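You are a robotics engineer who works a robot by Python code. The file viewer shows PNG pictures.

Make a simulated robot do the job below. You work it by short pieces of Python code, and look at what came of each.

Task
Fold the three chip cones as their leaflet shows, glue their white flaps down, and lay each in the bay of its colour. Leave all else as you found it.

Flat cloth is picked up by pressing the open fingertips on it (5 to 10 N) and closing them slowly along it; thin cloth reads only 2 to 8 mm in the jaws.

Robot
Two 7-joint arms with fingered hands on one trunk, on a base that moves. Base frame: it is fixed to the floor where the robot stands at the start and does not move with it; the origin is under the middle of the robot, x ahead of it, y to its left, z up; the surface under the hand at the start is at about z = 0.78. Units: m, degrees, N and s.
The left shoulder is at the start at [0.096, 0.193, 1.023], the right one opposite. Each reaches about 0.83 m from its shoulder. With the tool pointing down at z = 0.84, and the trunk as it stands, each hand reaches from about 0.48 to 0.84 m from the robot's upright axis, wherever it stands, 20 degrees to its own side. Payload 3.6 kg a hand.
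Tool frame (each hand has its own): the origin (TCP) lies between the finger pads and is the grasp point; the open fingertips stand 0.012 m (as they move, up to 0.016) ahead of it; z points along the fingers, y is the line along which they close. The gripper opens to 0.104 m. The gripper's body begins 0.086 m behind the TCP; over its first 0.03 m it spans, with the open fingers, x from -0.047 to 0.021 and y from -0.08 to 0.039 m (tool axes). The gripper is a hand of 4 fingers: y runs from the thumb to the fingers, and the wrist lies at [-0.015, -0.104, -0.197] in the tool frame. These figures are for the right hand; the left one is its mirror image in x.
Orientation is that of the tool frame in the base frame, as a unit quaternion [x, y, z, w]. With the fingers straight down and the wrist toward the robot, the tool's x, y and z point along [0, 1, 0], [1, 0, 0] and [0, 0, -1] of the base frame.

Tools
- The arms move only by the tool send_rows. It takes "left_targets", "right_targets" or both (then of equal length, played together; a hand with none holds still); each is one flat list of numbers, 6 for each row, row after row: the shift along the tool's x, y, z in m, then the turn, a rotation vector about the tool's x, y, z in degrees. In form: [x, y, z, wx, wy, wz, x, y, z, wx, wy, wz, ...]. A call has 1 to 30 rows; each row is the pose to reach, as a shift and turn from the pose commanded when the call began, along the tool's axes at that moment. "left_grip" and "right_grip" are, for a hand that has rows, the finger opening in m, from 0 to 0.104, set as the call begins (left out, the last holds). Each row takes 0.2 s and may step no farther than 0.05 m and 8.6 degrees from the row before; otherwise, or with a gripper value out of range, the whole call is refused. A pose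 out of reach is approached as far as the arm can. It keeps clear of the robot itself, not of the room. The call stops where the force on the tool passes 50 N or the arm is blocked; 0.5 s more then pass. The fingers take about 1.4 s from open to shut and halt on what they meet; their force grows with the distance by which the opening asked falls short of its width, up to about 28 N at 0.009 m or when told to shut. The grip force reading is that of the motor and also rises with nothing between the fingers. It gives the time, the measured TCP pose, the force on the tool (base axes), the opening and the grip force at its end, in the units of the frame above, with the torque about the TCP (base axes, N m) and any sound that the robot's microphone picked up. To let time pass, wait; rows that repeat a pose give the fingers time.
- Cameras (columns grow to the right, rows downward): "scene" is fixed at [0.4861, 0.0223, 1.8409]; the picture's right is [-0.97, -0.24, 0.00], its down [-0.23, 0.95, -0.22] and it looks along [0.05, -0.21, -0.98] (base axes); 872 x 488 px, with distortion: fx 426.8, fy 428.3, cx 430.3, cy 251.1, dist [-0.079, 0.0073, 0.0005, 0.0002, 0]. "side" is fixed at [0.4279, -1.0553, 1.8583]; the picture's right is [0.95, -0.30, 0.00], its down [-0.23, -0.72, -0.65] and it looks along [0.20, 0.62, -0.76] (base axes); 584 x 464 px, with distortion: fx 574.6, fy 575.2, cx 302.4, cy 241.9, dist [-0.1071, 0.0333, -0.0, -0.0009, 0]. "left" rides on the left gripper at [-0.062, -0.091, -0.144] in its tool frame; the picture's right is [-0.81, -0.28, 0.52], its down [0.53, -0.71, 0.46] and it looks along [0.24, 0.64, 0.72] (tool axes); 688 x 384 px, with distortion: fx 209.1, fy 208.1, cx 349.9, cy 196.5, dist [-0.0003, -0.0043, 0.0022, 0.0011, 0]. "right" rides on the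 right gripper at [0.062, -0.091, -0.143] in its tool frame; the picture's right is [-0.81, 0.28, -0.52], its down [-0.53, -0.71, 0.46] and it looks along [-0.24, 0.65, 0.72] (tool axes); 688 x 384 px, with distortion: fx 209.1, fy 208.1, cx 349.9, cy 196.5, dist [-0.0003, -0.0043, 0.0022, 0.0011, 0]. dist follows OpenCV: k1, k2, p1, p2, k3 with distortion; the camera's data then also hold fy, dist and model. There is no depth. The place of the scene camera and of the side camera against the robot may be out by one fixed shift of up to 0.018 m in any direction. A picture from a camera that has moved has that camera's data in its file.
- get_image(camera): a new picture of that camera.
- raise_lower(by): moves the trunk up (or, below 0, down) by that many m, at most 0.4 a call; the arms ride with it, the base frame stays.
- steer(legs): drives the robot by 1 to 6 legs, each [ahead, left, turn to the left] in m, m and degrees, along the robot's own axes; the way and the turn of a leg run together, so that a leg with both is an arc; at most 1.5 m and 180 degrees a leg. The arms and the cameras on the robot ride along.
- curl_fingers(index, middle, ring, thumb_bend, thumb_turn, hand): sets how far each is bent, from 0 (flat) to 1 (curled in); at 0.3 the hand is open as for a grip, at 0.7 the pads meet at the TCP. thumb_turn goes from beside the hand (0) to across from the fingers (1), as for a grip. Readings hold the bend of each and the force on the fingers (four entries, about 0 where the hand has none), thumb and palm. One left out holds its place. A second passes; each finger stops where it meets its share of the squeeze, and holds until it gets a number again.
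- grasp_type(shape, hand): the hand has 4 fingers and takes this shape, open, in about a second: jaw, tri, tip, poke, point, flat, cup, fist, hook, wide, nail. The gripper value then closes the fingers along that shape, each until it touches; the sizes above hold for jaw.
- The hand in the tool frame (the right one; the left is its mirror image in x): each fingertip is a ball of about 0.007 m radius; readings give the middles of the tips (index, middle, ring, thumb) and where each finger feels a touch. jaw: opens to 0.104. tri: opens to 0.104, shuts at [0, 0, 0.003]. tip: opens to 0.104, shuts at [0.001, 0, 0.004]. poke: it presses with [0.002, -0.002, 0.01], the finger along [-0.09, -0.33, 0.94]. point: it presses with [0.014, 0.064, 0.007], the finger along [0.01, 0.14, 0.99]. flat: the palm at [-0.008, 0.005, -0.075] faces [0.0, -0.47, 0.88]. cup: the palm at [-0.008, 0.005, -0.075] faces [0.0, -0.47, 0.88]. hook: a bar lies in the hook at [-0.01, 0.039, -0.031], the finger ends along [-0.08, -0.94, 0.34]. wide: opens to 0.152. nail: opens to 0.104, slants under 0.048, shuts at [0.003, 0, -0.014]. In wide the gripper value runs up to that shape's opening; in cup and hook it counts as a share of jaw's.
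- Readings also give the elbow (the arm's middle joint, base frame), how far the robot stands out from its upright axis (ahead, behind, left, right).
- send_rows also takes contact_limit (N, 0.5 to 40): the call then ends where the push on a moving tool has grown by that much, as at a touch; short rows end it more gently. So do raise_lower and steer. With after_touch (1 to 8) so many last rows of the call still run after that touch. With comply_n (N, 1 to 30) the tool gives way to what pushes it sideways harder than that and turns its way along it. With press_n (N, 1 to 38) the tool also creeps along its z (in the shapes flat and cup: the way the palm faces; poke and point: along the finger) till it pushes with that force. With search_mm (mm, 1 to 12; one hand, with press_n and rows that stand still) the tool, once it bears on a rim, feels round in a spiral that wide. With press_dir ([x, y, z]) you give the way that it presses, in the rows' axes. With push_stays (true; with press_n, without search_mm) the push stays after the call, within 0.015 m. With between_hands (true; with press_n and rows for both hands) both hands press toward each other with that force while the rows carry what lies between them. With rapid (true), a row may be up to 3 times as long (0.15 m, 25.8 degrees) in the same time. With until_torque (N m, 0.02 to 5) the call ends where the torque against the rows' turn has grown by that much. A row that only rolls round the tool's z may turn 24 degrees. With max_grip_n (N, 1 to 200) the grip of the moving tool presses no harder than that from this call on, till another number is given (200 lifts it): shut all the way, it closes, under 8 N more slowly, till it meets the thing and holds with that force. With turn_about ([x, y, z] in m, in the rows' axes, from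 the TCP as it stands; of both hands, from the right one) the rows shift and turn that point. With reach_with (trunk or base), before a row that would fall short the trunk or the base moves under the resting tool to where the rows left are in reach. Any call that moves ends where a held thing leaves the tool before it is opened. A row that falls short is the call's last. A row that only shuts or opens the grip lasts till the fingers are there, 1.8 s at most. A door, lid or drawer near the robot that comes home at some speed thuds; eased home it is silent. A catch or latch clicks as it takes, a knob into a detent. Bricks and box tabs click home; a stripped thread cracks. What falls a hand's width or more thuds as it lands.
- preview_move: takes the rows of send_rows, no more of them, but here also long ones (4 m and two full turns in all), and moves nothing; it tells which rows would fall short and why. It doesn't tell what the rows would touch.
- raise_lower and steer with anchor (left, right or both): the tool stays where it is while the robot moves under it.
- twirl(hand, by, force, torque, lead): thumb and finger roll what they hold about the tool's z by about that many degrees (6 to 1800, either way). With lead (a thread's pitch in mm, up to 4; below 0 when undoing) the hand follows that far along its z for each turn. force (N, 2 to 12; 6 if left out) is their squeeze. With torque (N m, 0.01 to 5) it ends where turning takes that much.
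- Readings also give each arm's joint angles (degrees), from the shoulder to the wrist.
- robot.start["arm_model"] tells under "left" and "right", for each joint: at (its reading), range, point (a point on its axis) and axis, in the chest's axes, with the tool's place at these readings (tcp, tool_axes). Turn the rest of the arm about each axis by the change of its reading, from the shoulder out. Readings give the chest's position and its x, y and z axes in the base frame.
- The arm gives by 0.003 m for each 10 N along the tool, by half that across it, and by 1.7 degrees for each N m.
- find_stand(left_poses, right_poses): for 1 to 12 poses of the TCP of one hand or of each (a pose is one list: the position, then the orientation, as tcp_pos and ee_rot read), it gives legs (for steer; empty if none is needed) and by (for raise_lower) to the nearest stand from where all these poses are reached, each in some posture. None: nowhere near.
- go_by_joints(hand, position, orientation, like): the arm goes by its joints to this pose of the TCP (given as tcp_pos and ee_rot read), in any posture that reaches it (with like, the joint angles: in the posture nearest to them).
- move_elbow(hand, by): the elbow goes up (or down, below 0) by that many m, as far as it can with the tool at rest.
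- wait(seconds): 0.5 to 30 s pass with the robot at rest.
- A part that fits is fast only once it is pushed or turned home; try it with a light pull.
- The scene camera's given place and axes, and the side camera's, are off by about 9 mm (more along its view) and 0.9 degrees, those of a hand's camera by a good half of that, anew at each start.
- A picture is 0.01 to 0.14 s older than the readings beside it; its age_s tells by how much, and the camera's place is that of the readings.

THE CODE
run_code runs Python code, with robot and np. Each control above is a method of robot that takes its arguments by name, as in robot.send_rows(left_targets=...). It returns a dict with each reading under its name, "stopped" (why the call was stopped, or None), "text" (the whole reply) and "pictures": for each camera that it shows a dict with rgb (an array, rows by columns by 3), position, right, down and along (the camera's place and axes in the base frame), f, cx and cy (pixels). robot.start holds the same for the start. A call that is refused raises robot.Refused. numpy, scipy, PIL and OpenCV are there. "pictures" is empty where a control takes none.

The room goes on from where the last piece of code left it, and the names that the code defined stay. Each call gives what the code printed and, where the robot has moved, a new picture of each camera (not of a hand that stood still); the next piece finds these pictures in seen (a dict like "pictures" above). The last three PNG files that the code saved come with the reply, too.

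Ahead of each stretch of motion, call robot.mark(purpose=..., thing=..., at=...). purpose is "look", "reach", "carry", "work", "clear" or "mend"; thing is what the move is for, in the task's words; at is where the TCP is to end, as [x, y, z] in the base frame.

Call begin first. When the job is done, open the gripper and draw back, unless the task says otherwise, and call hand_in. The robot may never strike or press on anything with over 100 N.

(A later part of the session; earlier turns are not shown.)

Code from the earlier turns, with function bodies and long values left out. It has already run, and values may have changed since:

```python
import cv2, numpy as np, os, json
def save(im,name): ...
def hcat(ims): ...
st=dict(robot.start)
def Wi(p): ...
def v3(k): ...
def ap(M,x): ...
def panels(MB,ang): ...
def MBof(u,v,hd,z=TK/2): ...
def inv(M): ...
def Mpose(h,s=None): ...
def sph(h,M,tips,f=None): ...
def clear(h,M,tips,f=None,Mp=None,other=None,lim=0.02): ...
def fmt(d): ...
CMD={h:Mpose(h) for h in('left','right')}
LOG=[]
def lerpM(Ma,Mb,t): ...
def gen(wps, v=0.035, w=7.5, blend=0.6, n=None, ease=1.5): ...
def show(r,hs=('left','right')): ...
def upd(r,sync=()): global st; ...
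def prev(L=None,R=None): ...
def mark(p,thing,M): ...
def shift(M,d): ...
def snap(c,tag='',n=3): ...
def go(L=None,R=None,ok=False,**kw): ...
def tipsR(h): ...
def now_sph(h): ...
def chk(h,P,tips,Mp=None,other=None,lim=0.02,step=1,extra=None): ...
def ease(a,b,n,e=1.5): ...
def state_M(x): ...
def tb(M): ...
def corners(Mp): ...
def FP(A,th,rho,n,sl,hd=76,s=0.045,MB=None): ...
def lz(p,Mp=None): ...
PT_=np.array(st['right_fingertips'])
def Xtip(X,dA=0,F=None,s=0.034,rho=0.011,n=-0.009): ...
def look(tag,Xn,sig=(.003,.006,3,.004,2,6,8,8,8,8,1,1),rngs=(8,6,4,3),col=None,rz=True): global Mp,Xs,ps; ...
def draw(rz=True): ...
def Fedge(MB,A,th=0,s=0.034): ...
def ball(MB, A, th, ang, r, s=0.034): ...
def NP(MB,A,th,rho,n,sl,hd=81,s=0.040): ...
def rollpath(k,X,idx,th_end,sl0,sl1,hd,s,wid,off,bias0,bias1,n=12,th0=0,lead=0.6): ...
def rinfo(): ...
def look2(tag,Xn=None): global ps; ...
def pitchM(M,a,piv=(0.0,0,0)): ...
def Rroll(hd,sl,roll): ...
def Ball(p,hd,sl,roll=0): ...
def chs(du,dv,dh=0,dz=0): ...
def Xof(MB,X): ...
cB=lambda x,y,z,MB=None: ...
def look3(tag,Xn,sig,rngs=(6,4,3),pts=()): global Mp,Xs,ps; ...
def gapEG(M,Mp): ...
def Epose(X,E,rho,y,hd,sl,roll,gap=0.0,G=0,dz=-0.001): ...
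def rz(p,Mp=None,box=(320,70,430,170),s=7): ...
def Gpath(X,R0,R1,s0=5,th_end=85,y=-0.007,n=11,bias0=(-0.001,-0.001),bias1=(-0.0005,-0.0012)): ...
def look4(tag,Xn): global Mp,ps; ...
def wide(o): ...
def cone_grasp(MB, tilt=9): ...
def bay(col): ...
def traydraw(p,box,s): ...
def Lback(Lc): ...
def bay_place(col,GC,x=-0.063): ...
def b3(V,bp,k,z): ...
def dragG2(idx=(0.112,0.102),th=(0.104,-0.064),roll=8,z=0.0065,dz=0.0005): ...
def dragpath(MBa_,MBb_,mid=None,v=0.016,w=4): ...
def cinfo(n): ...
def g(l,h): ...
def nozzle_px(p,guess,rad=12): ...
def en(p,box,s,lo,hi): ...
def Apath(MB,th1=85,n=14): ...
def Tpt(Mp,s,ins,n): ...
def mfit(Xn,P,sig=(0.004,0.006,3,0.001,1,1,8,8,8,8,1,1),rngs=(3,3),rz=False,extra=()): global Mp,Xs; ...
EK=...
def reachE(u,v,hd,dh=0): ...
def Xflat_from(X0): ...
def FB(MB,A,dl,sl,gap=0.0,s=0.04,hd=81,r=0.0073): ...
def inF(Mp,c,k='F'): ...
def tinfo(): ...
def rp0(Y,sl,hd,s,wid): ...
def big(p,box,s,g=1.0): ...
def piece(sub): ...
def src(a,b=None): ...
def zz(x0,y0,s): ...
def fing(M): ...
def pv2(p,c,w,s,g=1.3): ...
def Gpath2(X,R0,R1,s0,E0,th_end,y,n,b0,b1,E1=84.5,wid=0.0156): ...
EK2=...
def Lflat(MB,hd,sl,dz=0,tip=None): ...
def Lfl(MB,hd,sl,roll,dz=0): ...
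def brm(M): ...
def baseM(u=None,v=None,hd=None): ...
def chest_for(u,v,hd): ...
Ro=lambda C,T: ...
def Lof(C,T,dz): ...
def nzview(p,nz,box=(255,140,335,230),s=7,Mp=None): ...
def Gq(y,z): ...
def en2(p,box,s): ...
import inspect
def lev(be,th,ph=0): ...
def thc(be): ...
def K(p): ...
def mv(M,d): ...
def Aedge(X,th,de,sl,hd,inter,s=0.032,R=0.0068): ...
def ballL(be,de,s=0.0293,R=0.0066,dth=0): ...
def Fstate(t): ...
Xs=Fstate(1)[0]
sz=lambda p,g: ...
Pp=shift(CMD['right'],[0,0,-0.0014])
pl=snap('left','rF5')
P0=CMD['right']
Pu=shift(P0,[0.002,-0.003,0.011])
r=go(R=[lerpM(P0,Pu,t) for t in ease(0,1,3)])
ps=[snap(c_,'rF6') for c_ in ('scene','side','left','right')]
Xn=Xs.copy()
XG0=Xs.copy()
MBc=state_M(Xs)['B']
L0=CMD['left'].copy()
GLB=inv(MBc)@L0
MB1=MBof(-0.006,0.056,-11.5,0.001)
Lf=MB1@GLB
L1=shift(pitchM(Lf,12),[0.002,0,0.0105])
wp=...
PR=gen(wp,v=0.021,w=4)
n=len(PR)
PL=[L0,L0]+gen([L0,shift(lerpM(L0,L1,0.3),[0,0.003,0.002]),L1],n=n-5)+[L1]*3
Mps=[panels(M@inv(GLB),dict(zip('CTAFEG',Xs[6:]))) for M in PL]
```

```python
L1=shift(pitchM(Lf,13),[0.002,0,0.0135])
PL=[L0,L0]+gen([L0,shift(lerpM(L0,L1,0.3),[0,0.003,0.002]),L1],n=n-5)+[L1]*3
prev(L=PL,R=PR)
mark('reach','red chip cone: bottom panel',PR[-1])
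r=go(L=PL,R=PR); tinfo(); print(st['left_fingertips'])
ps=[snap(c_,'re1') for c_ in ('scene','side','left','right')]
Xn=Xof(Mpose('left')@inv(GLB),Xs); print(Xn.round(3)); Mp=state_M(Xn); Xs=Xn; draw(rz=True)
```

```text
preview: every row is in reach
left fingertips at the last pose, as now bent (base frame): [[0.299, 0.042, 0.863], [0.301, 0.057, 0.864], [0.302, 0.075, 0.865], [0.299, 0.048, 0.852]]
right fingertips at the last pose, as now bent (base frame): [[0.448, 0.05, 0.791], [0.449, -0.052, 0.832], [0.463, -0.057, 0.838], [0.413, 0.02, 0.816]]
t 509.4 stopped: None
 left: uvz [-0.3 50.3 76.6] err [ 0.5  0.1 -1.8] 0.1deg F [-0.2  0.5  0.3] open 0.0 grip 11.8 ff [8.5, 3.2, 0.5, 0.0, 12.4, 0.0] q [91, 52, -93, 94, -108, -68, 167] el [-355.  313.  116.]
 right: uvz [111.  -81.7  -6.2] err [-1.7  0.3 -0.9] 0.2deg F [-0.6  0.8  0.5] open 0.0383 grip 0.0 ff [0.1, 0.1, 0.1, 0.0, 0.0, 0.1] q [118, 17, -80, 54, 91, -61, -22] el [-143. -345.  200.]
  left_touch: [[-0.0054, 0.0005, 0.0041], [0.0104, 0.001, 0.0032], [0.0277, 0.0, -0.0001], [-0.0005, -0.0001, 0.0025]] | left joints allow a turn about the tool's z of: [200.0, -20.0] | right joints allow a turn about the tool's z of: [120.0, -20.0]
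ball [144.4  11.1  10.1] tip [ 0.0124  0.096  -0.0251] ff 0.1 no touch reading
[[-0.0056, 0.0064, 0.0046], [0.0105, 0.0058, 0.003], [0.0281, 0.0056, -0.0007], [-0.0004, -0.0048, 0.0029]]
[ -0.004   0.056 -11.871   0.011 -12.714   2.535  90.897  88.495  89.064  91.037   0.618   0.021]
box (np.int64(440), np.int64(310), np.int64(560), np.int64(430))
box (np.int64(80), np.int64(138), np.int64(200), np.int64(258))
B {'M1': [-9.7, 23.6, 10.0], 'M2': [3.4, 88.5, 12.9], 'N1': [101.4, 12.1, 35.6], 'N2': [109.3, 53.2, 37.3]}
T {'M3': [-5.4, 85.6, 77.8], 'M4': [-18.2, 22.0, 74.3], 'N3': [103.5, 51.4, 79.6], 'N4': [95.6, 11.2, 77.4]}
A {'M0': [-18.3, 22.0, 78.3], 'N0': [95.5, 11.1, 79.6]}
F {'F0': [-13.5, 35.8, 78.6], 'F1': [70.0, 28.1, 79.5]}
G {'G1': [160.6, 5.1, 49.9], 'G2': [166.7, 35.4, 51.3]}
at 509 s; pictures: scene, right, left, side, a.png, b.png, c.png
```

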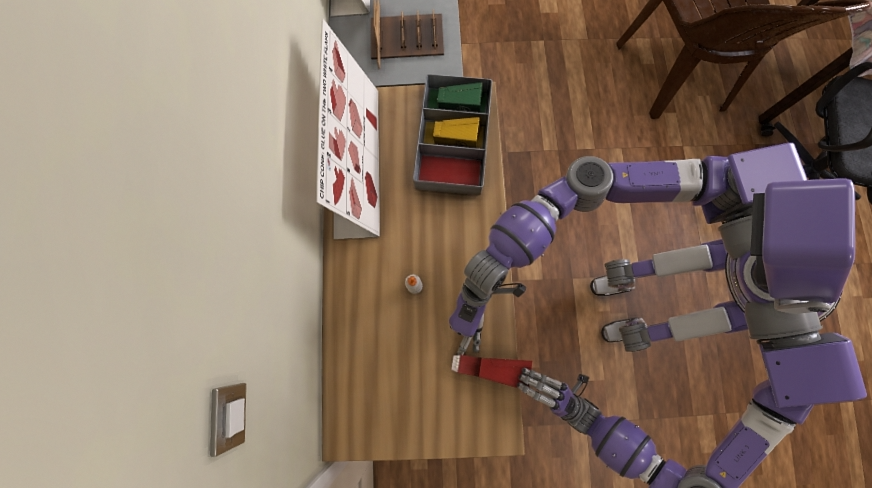

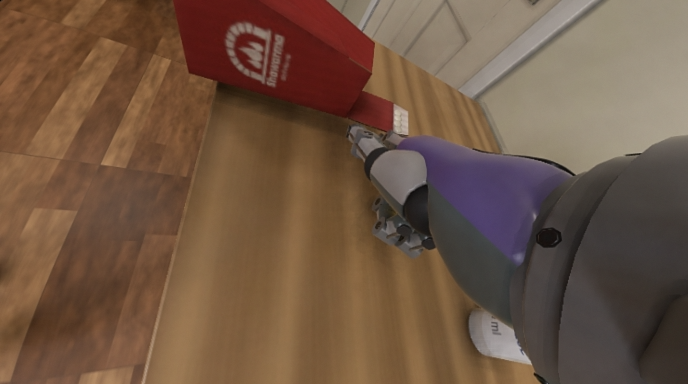

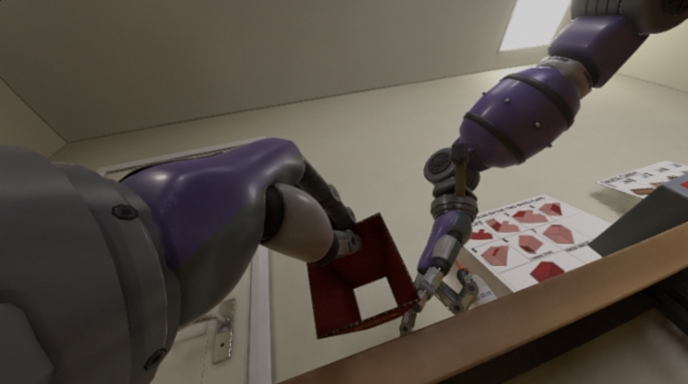

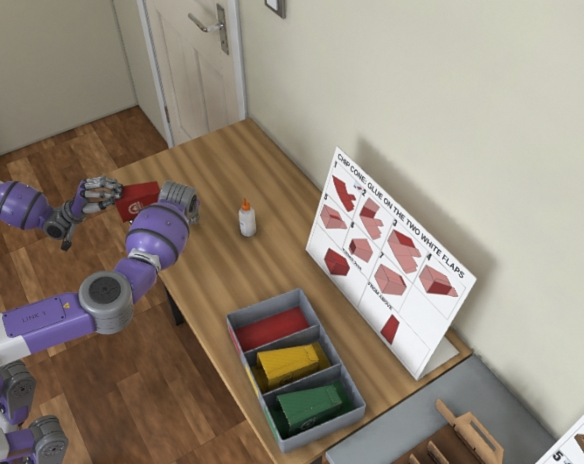

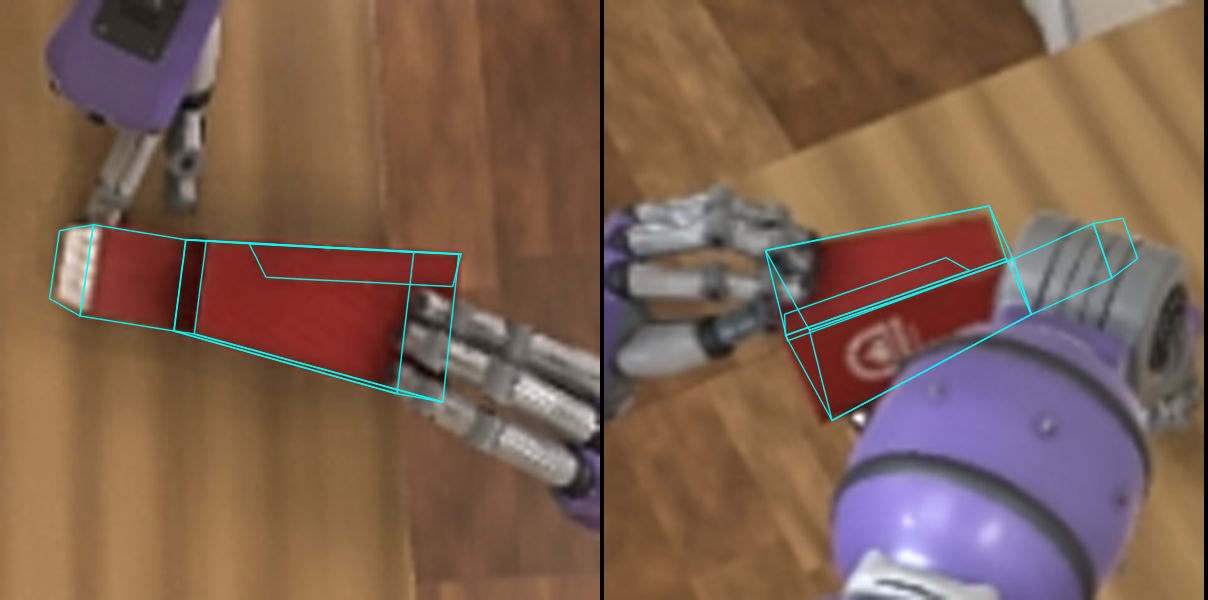

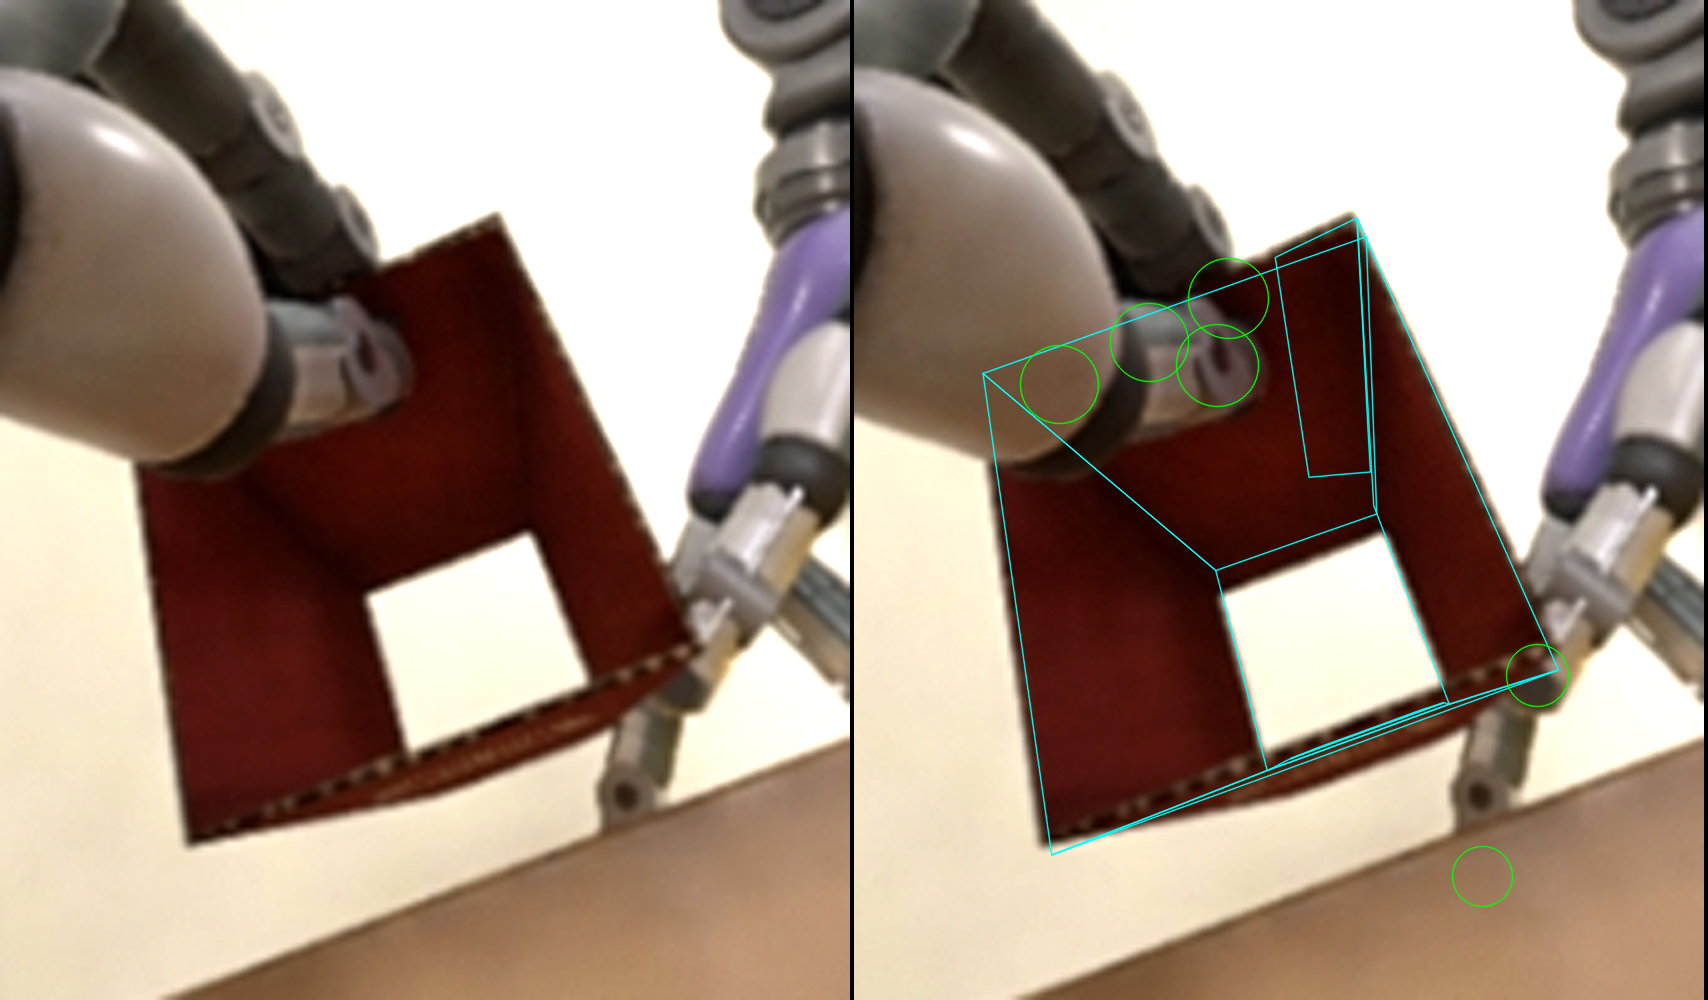

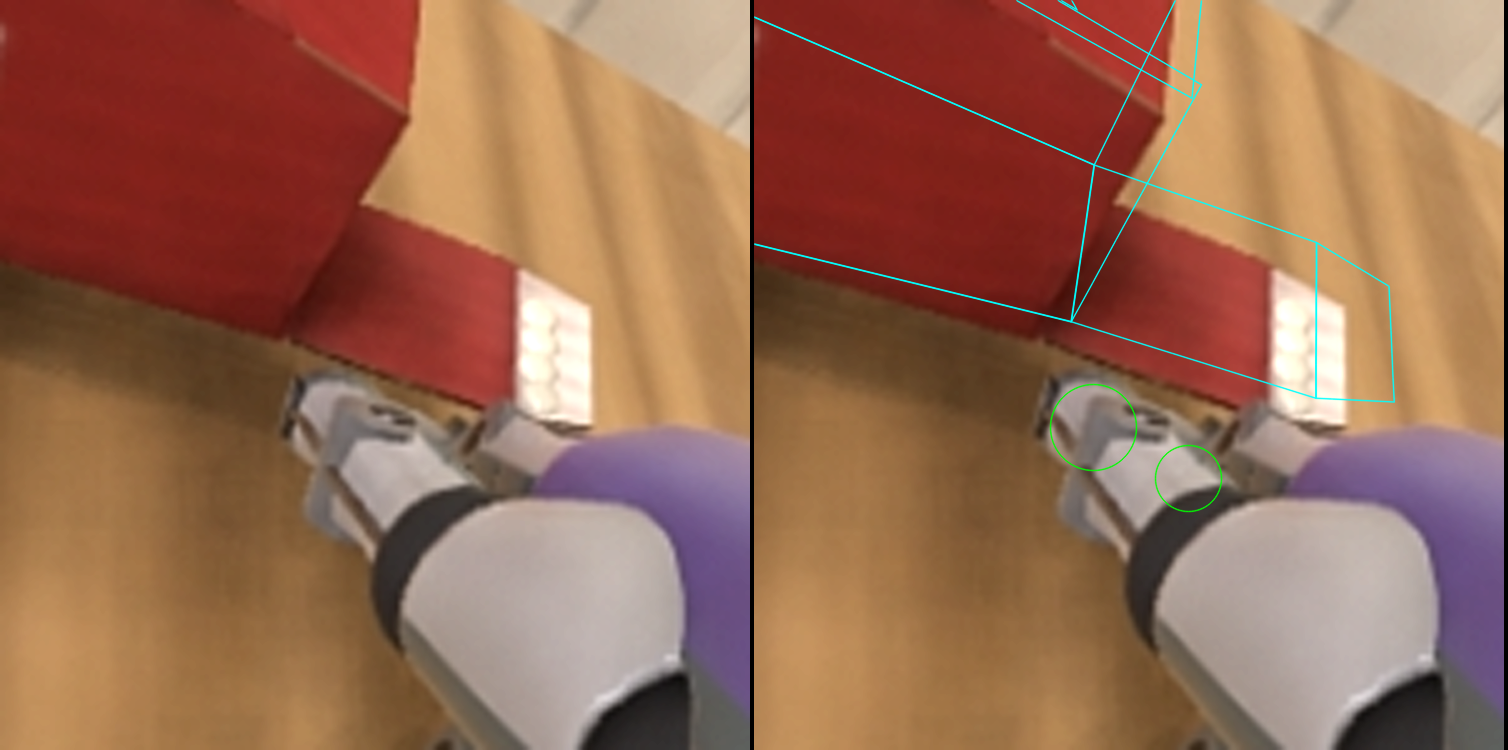

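```python
Ld=shift(pitchM(Lf,-2.0,piv=(0,0.05,0)),[-0.001,0,-0.0028]); print(tb(Ld))
mid=shift(lerpM(CMD['left'],Ld,0.6),[0,0,0.002])
PL=gen([CMD['left'],mid,Ld],n=8)
Mr=Ball(cB(0.155,-0.013,0.0145,MB1),63,32)
PR=gen([CMD['right'],Mr],n=8)
prev(L=PL,R=PR)
mark('work','red chip cone: fold bottom up',PR[-1])
r=go(L=PL,R=PR); tinfo(); print(st['left_fingertips'])
ps=[snap(c_,'re2') for c_ in ('scene','side','left','right')]
Xs=Xof(MB1,XG0); Xs[10]=30; Mp=state_M(Xs); draw(rz=True)
```

```text
[13.1 50.2 60.6]
preview: every row is in reach
left fingertips at the last pose, as now bent (base frame): [[0.314, 0.046, 0.845], [0.316, 0.061, 0.844], [0.317, 0.079, 0.843], [0.311, 0.051, 0.834]]
right fingertips at the last pose, as now bent (base frame): [[0.445, 0.051, 0.794], [0.446, -0.052, 0.834], [0.46, -0.057, 0.84], [0.41, 0.02, 0.819]]
t 511.3 stopped: None
 left: uvz [14.1 50.1 62.3] err [ 1.  -0.1  1.7] 0.1deg F [ 0.8 -0.3  7. ] open 0.0 grip 12.3 ff [9.7, 5.3, 1.8, 0.1, 9.8, 0.1] q [93, 55, -92, 101, -98, -54, 166] el [-366.  322.  130.]
 right: uvz [110.6 -79.8  -3.4] err [0.5 0.4 0.1] 0.3deg F [-0.8 -0.9 -0.6] open 0.0382 grip 0.4 ff [0.6, 0.1, 0.0, 0.0, 0.1, 0.0] q [118, 18, -80, 56, 90, -60, -21] el [-140. -349.  196.]
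  left_touch: [[-0.0051, 0.0015, 0.0047], [0.0103, 0.002, 0.0033], [0.0286, 0.0024, 0.0012], [0.0004, 0.0011, 0.0028]] | right_touch: [[0.0151, 0.0982, -0.0296], -, -, -] | left joints allow a turn about the tool's z of: [130.0, -200.0] | right joints allow a turn about the tool's z of: [120.0, -20.0]
ball [144.1  11.3  13.5] tip [ 0.0119  0.0948 -0.0238] ff 0.6 touch along/up/side 0.3 6.7 3.2
[[-0.0049, 0.0069, 0.0042], [0.0103, 0.0071, 0.0034], [0.0283, 0.0082, 0.0011], [0.0, -0.0039, 0.0035]]
box (np.int64(437), np.int64(310), np.int64(557), np.int64(430))
box (np.int64(83), np.int64(144), np.int64(203), np.int64(264))
B {'M1': [-12.2, 23.6, 1.0], 'M2': [1.1, 88.5, 1.0], 'N1': [101.8, 12.3, 1.0], 'N2': [109.9, 53.4, 1.0]}
T {'M3': [7.1, 85.5, 66.3], 'M4': [-6.1, 21.9, 65.6], 'N3': [113.6, 51.5, 43.5], 'N4': [105.5, 11.3, 43.0]}
A {'M0': [-5.3, 21.8, 69.5], 'N0': [106.0, 11.1, 45.2]}
F {'F0': [-0.6, 35.7, 68.7], 'F1': [81.1, 28.2, 50.9]}
G {'G1': [154.7, 6.9, 31.6], 'G2': [160.8, 37.3, 31.7]}
at 511 s; pictures: scene, left, side, a.png, b.png, c.png
```

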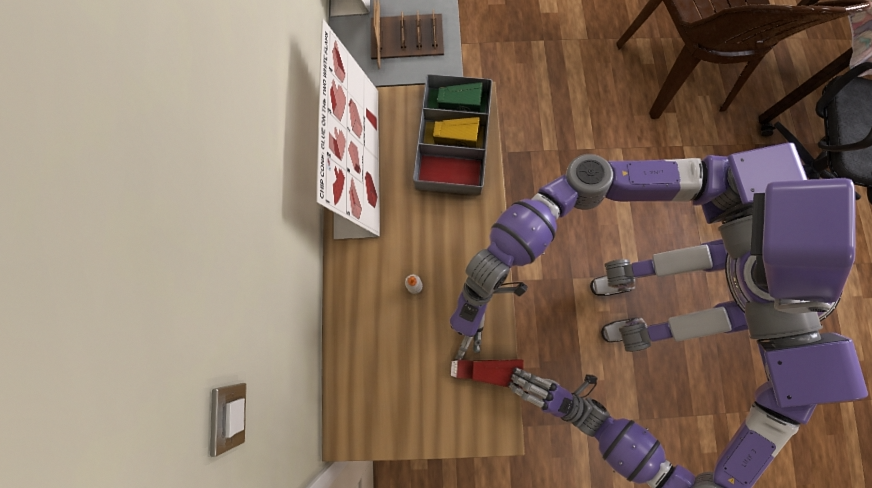

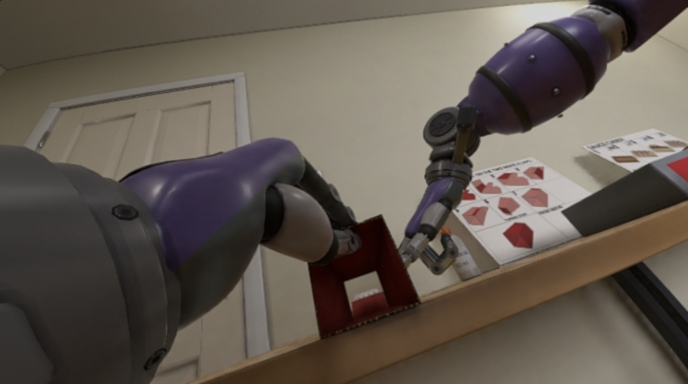

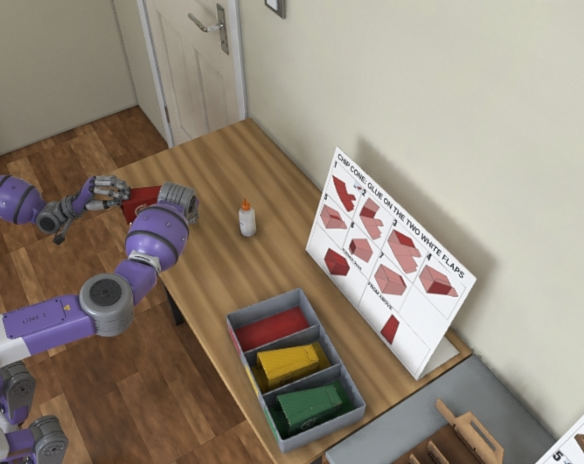

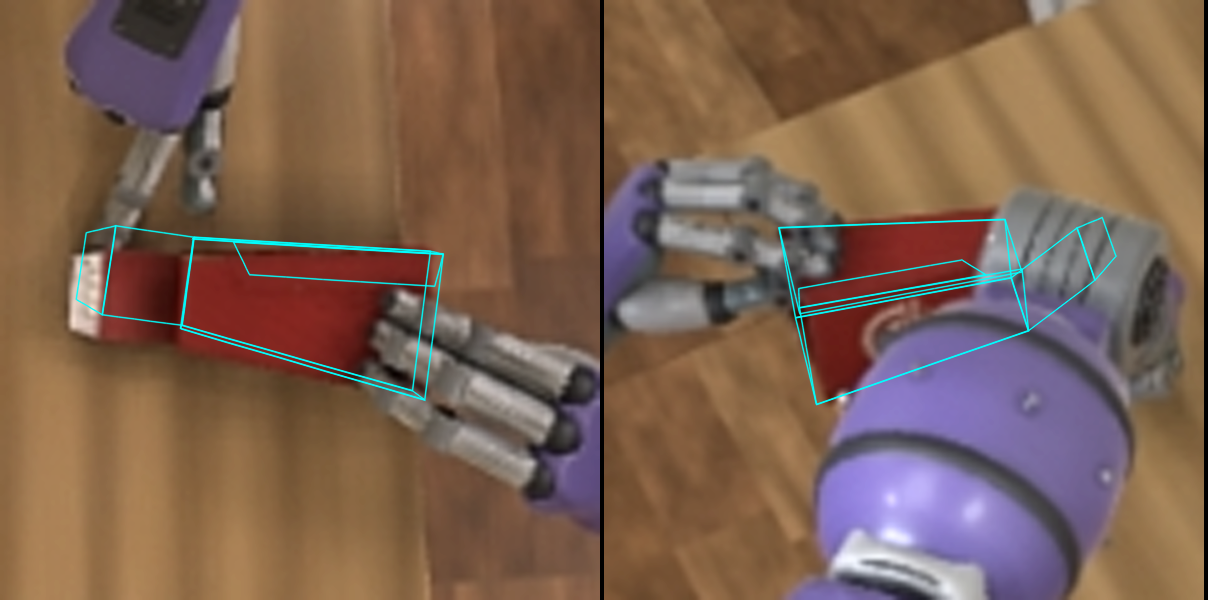

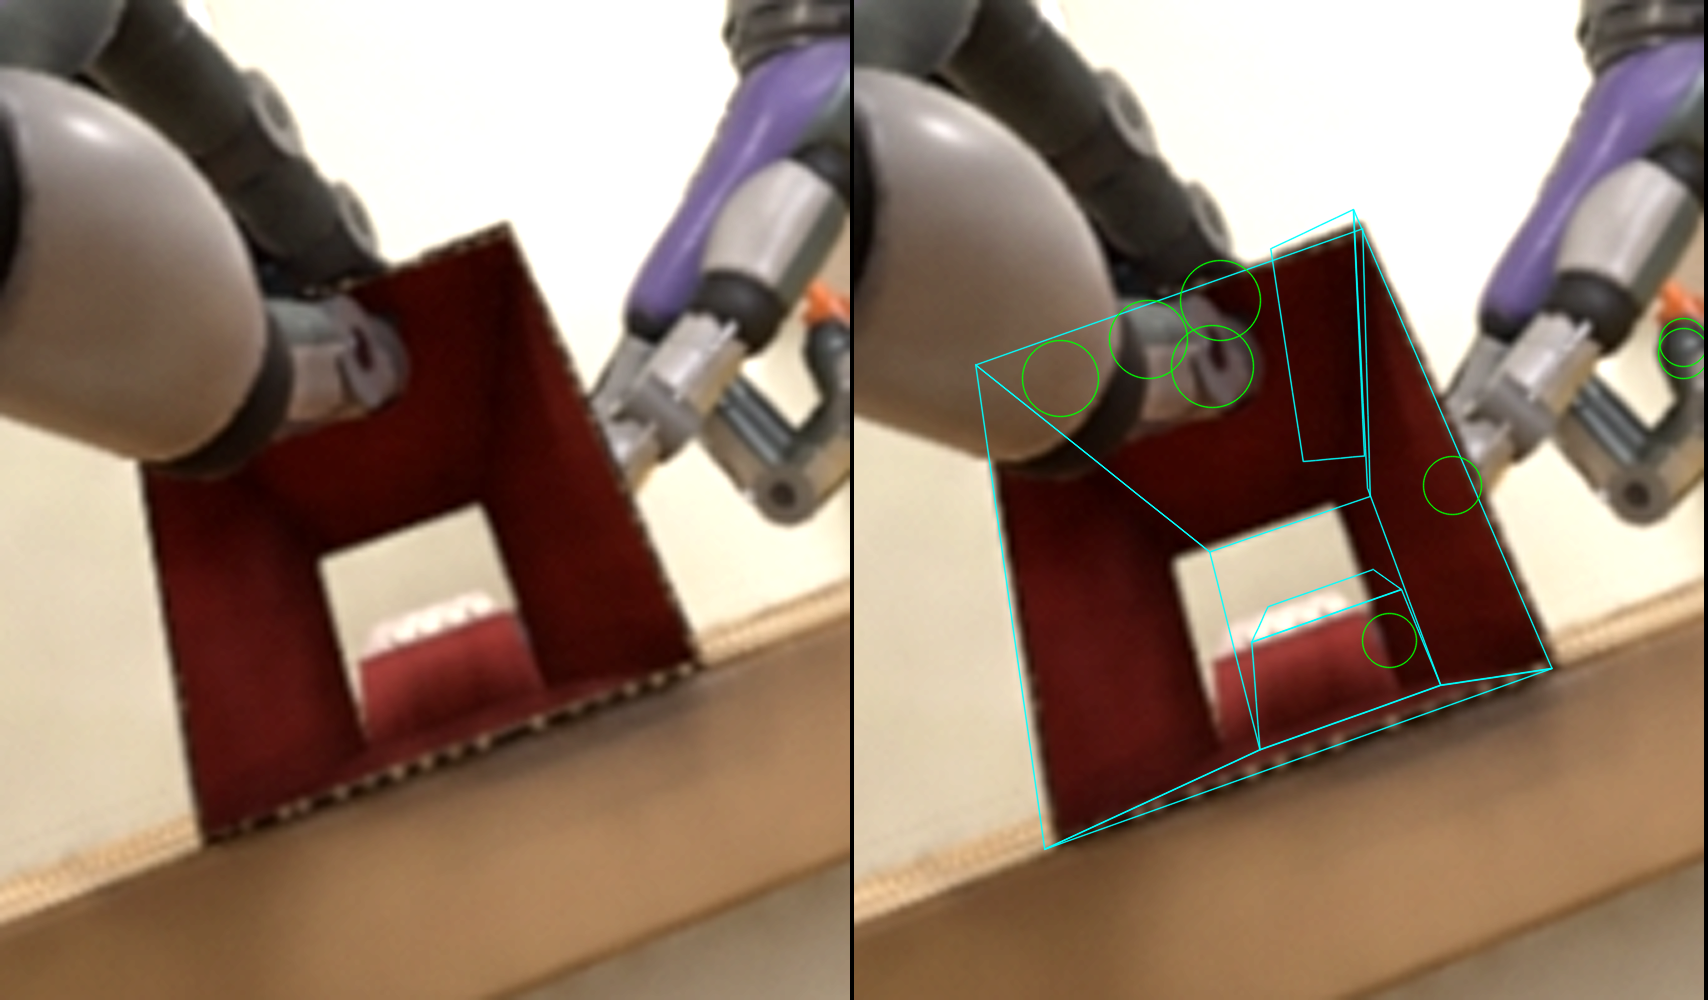

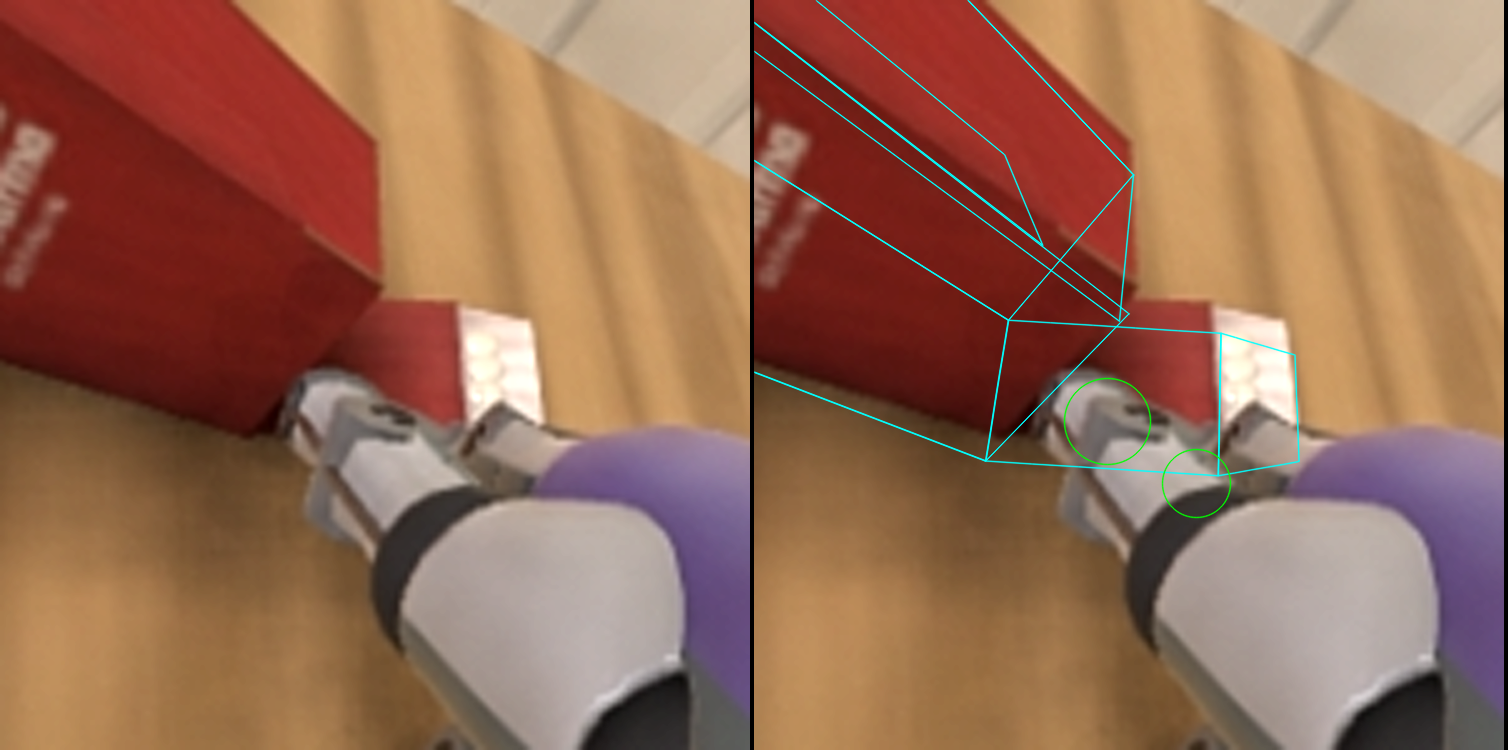

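```python
zr=zz(290,50,5)
ex=[(3,'A','N0',zr(384,283)),(3,'T','N3',zr(377,142)),(3,'E','E2',zr(458,302)),(3,'G','G2',zr(532,320)),(3,'B','N1',zr(252,437))]
Xn=Xs.copy(); Xn[2]=-7.5; Xn[10]=25
mfit(Xn,dict(M1=(700,665),M2=(203,847),M0=(510,222),N3=(319,560),N4=(482,504),N2=(367,742),N1=(546,688),E1=(515,610),E2=(358,661)),sig=(.005,.005,4,.002,3,2,2,2,2,1,10,2),rz=True,extra=ex)
print(Xs.round(4)); c=ap(Mpose('right'),tipsR('right')[0]); print('ball in E',(ap(inv(Mp['E']),c)*1e3).round(1),'touch',(ap(inv(Mp['E']),ap(Mpose('right'),st['right_touch'][0]))*1e3).round(1), gapEG(Mpose('right'),Mp)*1e3)
print({k:(np.array(v3(k))*1e3).round(1) for k in ('N1','N2','E1','E2','G1','G2')}); print(EK,EK2)
```

```text
fit n 489 u,v,z mm [-5.2 53.9  0.4] hd,pitch,roll [-6.6 -0.6  0.3] {'C': 90.3, 'T': 87.4, 'A': 89.6, 'F': 91.0, 'E': 26.8, 'G': 0.2}
box (np.int64(436), np.int64(311), np.int64(556), np.int64(431))
box (np.int64(83), np.int64(143), np.int64(203), np.int64(263))
B {'M1': [-8.6, 21.1, 0.2], 'M2': [-0.9, 86.9, 0.6], 'N1': [105.9, 19.6, 1.4], 'N2': [110.4, 61.2, 1.7]}
T {'M3': [4.8, 84.8, 66.0], 'M4': [-2.6, 20.2, 66.8], 'N3': [114.0, 59.9, 44.2], 'N4': [109.5, 19.1, 44.7]}
A {'M0': [-2.3, 20.2, 68.8], 'N0': [109.7, 19.0, 45.6]}
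F {'F0': [1.3, 34.5, 68.0], 'F1': [83.4, 33.9, 51.0]}
G {'G1': [160.4, 18.5, 29.6], 'G2': [163.9, 49.2, 29.9]}
[-0.0052  0.0539 -6.5777  0.0004 -0.5563  0.3315 90.286  87.4091 89.611  91.0288 26.8058  0.2348]
ball in E [154.4 -25.1  -7.1] touch [155.5 -20.4  -1.5] -1.3587926037505254
{'N1': array([114.3, -21.4,   0. ]), 'N2': array([114.1,  20.5,   0. ]), 'E1': array([159.7, -21.2,   0. ]), 'E2': array([159.8,  20.4,   0. ]), 'G1': array([175.5, -16. ,   0. ]), 'G2': array([175.5,  14.9,   0. ])}
[(35, 0.052, -0.019, 63, 30, 3, 0.001), (35, 0.058, -0.011, 64, 27, 7, 0.001), (44, 0.0605, -0.007, 65, 25, 11, 0), (58, 0.062, -0.006, 68, 24, 14, 0), (72, 0.063, -0.006, 70, 23, 15, 0), (85, 0.0635, -0.006, 72, 22, 15, 0)] [(np.float64(37.974674727406686), 0.056, -0.026, 65, 28, 6, 0.003), (np.float64(37.974674727406686), 0.0575, -0.011, 65, 26, 9, 0.0015), (np.float64(45.974674727406686), 0.0585, -0.007, 66, 25, 12, 0), (60, 0.059, -0.006, 68, 24, 14, 0), (72, 0.0595, -0.006, 70, 23, 15, 0), (86, 0.06, -0.006, 72, 22, 15, 0)]
at 511 s; pictures: a.png, b.png, c.png
```

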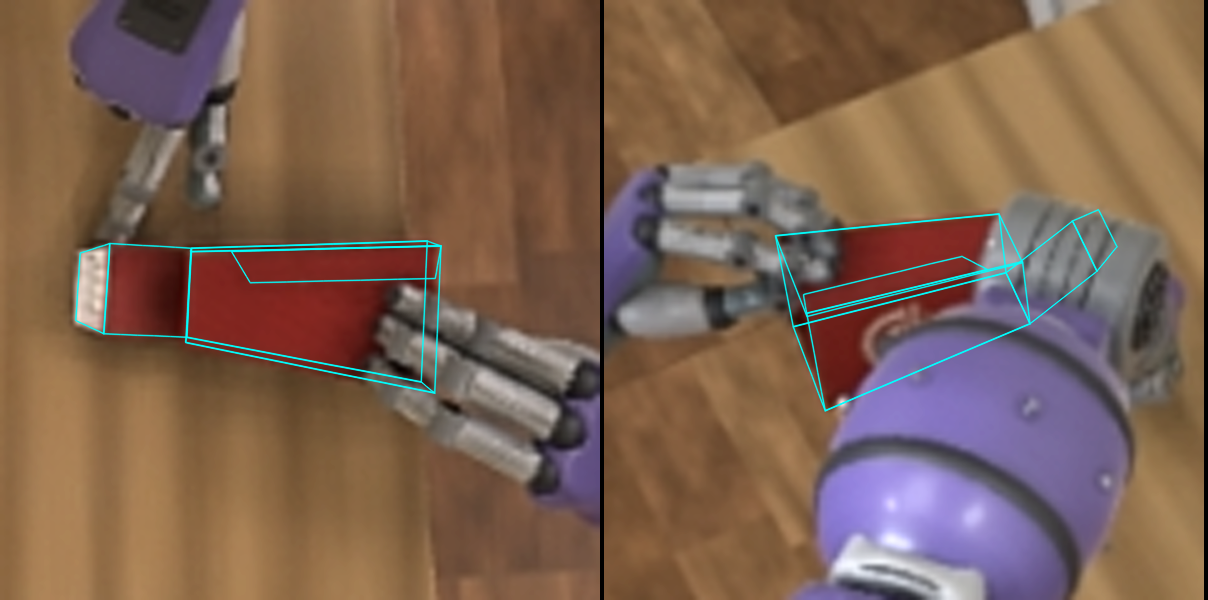

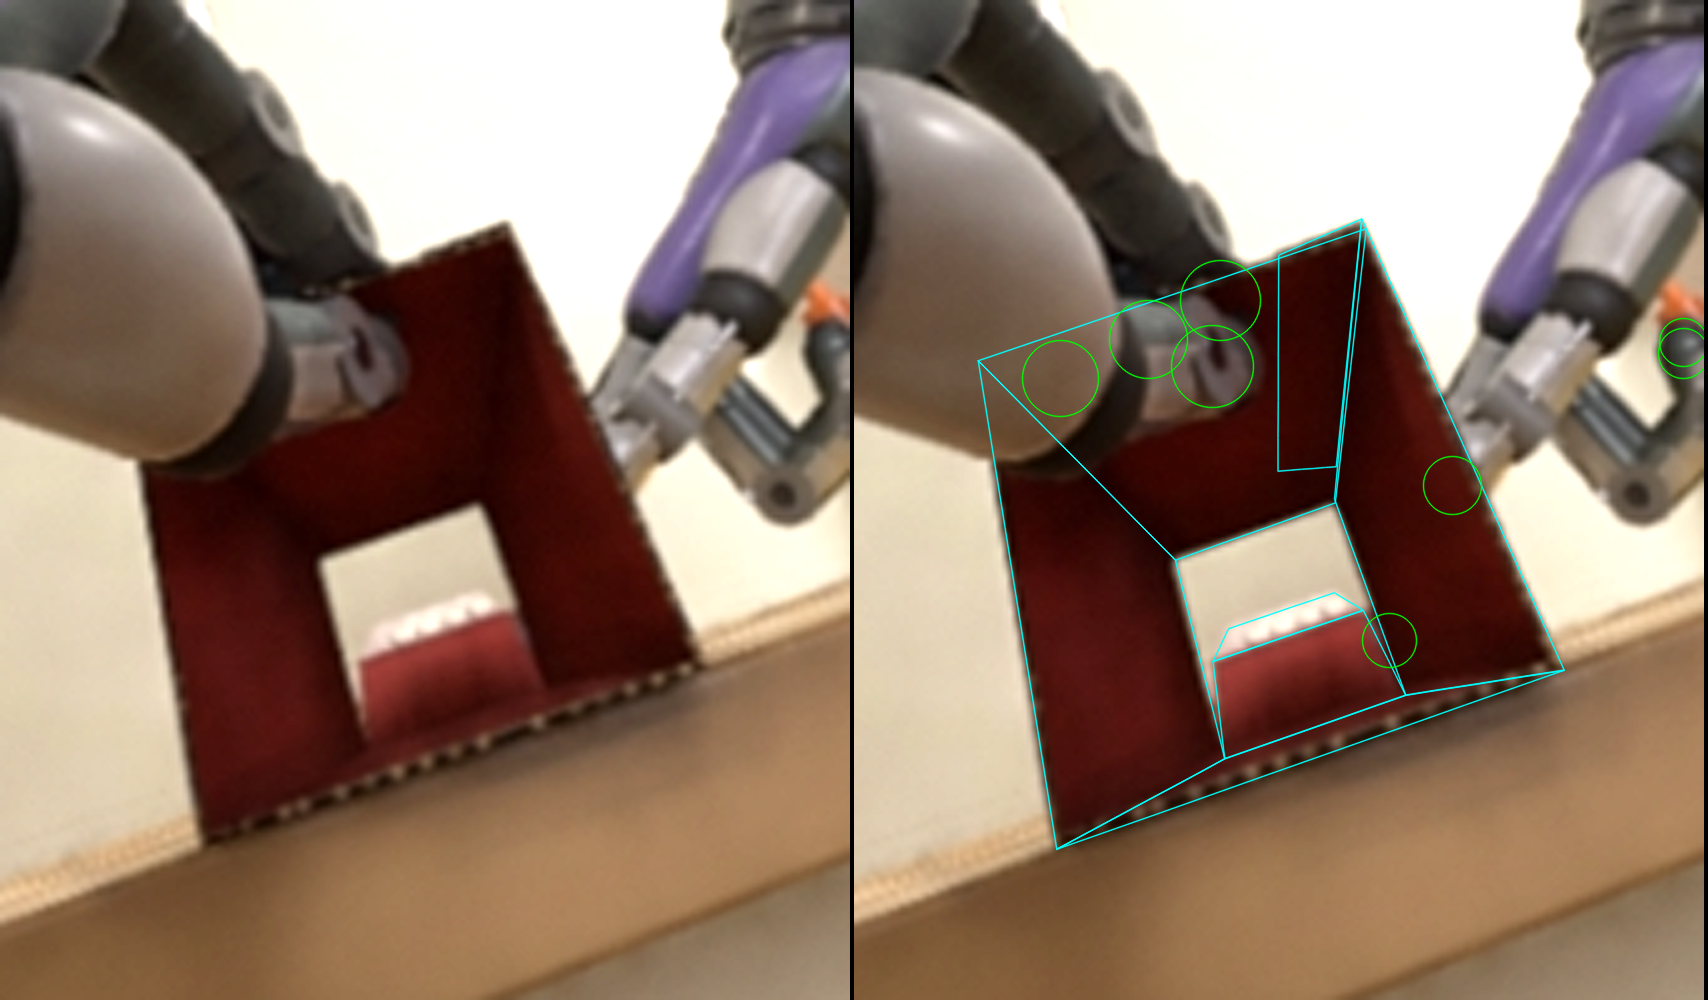

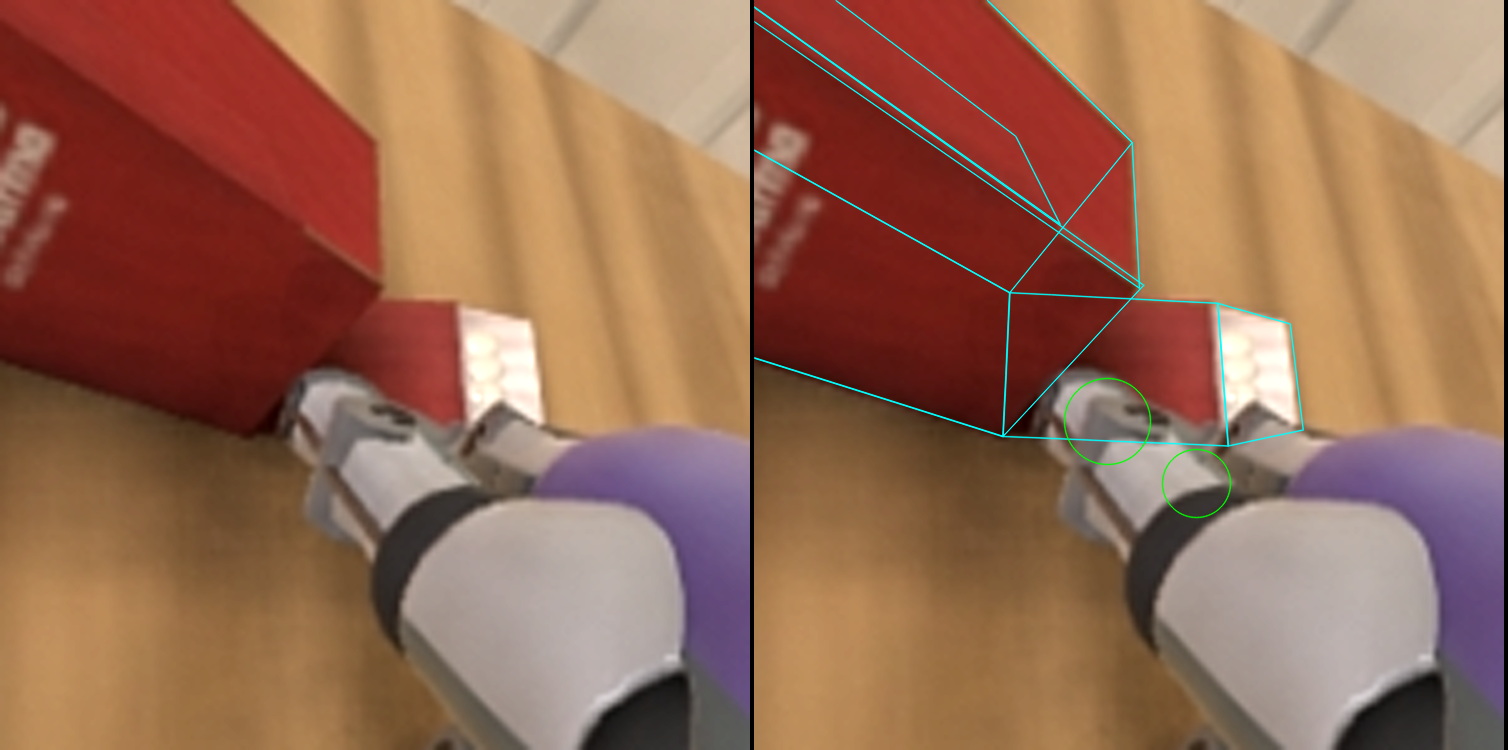

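```python
Xe=Xs.copy(); Xe[3:6]=[0.0005,0,0]; Xe[11]=0; MBe=state_M(Xe)['B']
EK3=[(27,0.049,-0.018,66,30,3,0),(32,0.0555,-0.011,67,27,8,0),(45,0.058,-0.007,68,25,12,0),(60,0.059,-0.006,70,24,14,0),(72,0.0595,-0.006,72,23,15,0),(86,0.060,-0.006,74,22,15,0)]
wq=[CMD['right']]
for k in EK3:
    M,n_=Epose(Xe,*k,dz=-0.0012); wq.append(M); Y=Xe.copy(); Y[10]=k[0]; e=ap(state_M(Y)['G'],[0.1755,k[2],0]); print(round(k[0]),round(n_*1e3,1),(Wi(ap(M,PT_[0]))*1e3).round(1),'edge',(Wi(e)*1e3).round(1))
Pb=gen(wq,v=0.0066,w=3,ease=1.3); print(len(Pb),[(Wi(ap(M,PT_[0]))*1e3).round(1).tolist() for M in Pb])
Y=Xe.copy(); Y[10]=-30
chk('right',Pb,PT_,Mp=state_M(Y),other=now_sph('left'))
for i,l in enumerate(LOG):
    if 335<l['time_s']<356: print(l['time_s'],tb(Mpose('right',l)),(Wi(ap(Mpose('right',l),l['right_fingertips'][0]))*1e3).round(1),(Wi(ap(Mpose('right',l),PT_[0]))*1e3).round(1))
```

```text
27 -14.7 [156.2  17.1   8.4] edge [160.4  16.6  28.3]
32 -16.5 [162.4  23.5  14.7] edge [158.6  23.8  33. ]
45 -16.2 [159.6  27.8  28.8] edge [150.5  28.8  43.8]
60 -12.9 [148.   30.1  43.9] edge [138.   31.1  53.6]
72 -11.2 [136.4  31.3  52.4] edge [126.4  32.4  58.8]
86 -9.4 [121.   33.   58.5] edge [111.8  34.   61.6]
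15 [[145.0, 13.0, 13.7], [149.3, 14.6, 11.6], [153.7, 16.3, 9.8], [157.5, 18.8, 10.2], [160.6, 21.8, 13.3], [161.5, 24.4, 18.2], [160.3, 26.4, 24.5], [157.8, 27.9, 30.5], [154.0, 28.9, 36.1], [149.7, 29.7, 41.5], [144.4, 30.4, 46.4], [138.2, 31.1, 50.8], [131.3, 31.9, 54.4], [123.8, 32.7, 57.4], [121.0, 33.0, 58.5]]
right 15 rows margin 34 maxstep 4 (array([118.,  18., -79.,  55.,  91., -61., -23.]), array([118.,  18., -78.,  50., 111., -62., -33.]))
    table:3(idx7@2) T:10(idx7@14) A:14(th8@6)
335.1 [ 31.9 -47.3  72.2] [36.2 54.4 71.2] [35.4 52.6 69.8]
338.0 [112.8 -82.9  -3.4] [147.4  11.   14.9] [146.1   9.8  13.2]
339.9 [108.6 -82.7  -3.4] [143.4   9.1  15.2] [141.7   9.8  15. ]
343.2 [ 89.  -61.2  29.4] [124.6  25.7  66.3] [123.   25.6  65.2]
346.1 [ 75.6 -65.4  28.2] [99.1 29.8 52.5] [98.7 29.  51.4]
350.7 [ 86.7 -60.5  24.5] [121.7  26.7  61.8] [120.3  26.2  61.1]
353.6 [112.2 -70.8  45.8] [104.6  30.7  55.3] [103.5  28.5  53.7]
354.4 [110.8 -70.5  41. ] [103.3  29.9  51.2] [102.   28.7  49.1]
at 511 s; pictures: none, as the robot has not moved
```

```python
EK3[0]=(29.5,0.049,-0.018,66,30,3,0); EK3[1]=(35,0.0555,-0.011,67,27,8,0)
wq=[CMD['right']]+[Epose(Xe,*k,dz=-0.0008)[0] for k in EK3]
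Pb=gen(wq,v=0.0066,w=3,ease=1.3)
mark('work','red chip cone: fold bottom up',Pb[-1])
r=go(R=Pb); tinfo(); show(r,('left',))
ps=[snap(c_,'re3') for c_ in ('scene','side','left','right')]
Xn=Xe.copy(); Xn[10]=84.5; Mp=state_M(Xn); c=ap(Mp['B'],[0.115,0,0.05])
save(np.vstack([pv2(ps[0],c,20,20),pv2(ps[1],c,20,20)]),'a.png'); save(hcat([lz(ps[2]),lz(ps[2],Mp)]),'b.png')
save(hcat([rz(ps[3],None,(290,90,410,200),6),rz(ps[3],Mp,(290,90,410,200),6)]),'c.png')
print((ap(inv(Mp['G']),ap(Mpose('right'),tipsR('right')[0]))*1e3).round(1))
```

```text
t 514.6 stopped: None
 right: uvz [ 89.9 -53.5  22.5] err [-0.2  1.6 -0.8] 0.3deg F [ 0.4 -1.1  0.1] open 0.0385 grip 0.1 ff [0.2, 0.0, 0.1, 0.0, 0.1, 0.1] q [116, 17, -72, 50, 105, -64, -31] el [-146. -344.  188.]
  left_touch: [[-0.0077, 0.0015, 0.0049], [0.0101, 0.0017, 0.0029], [0.0267, 0.0024, 0.0], [-0.0006, 0.0, 0.0039]] | right joints allow a turn about the tool's z of: [120.0, -10.0]
ball [121.6  34.9  58. ] tip [ 0.0121  0.0965 -0.0249] ff 0.2 no touch reading
t 514.6 stopped: None
 left: uvz [13.7 50.5 62.4] err [0.6 0.4 1.8] 0.4deg F [1.3 0.4 7.1] open 0.0 grip 12.2 ff [11.4, 4.0, 2.0, 0.0, 10.4, 0.1] q [93, 55, -92, 101, -98, -54, 166] el [-369.  325.  126.]
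  left_touch: [[-0.0077, 0.0015, 0.0049], [0.0101, 0.0017, 0.0029], [0.0267, 0.0024, 0.0], [-0.0006, 0.0, 0.0039]] | right joints allow a turn about the tool's z of: [120.0, -10.0]
box (np.int64(454), np.int64(350), np.int64(494), np.int64(390))
box (np.int64(454), np.int64(350), np.int64(494), np.int64(390))
box (np.int64(142), np.int64(168), np.int64(182), np.int64(208))
box (np.int64(142), np.int64(168), np.int64(182), np.int64(208))
[172.7  -4.   -8.4]
at 515 s; pictures: scene, right, side, a.png, b.png, c.png
```

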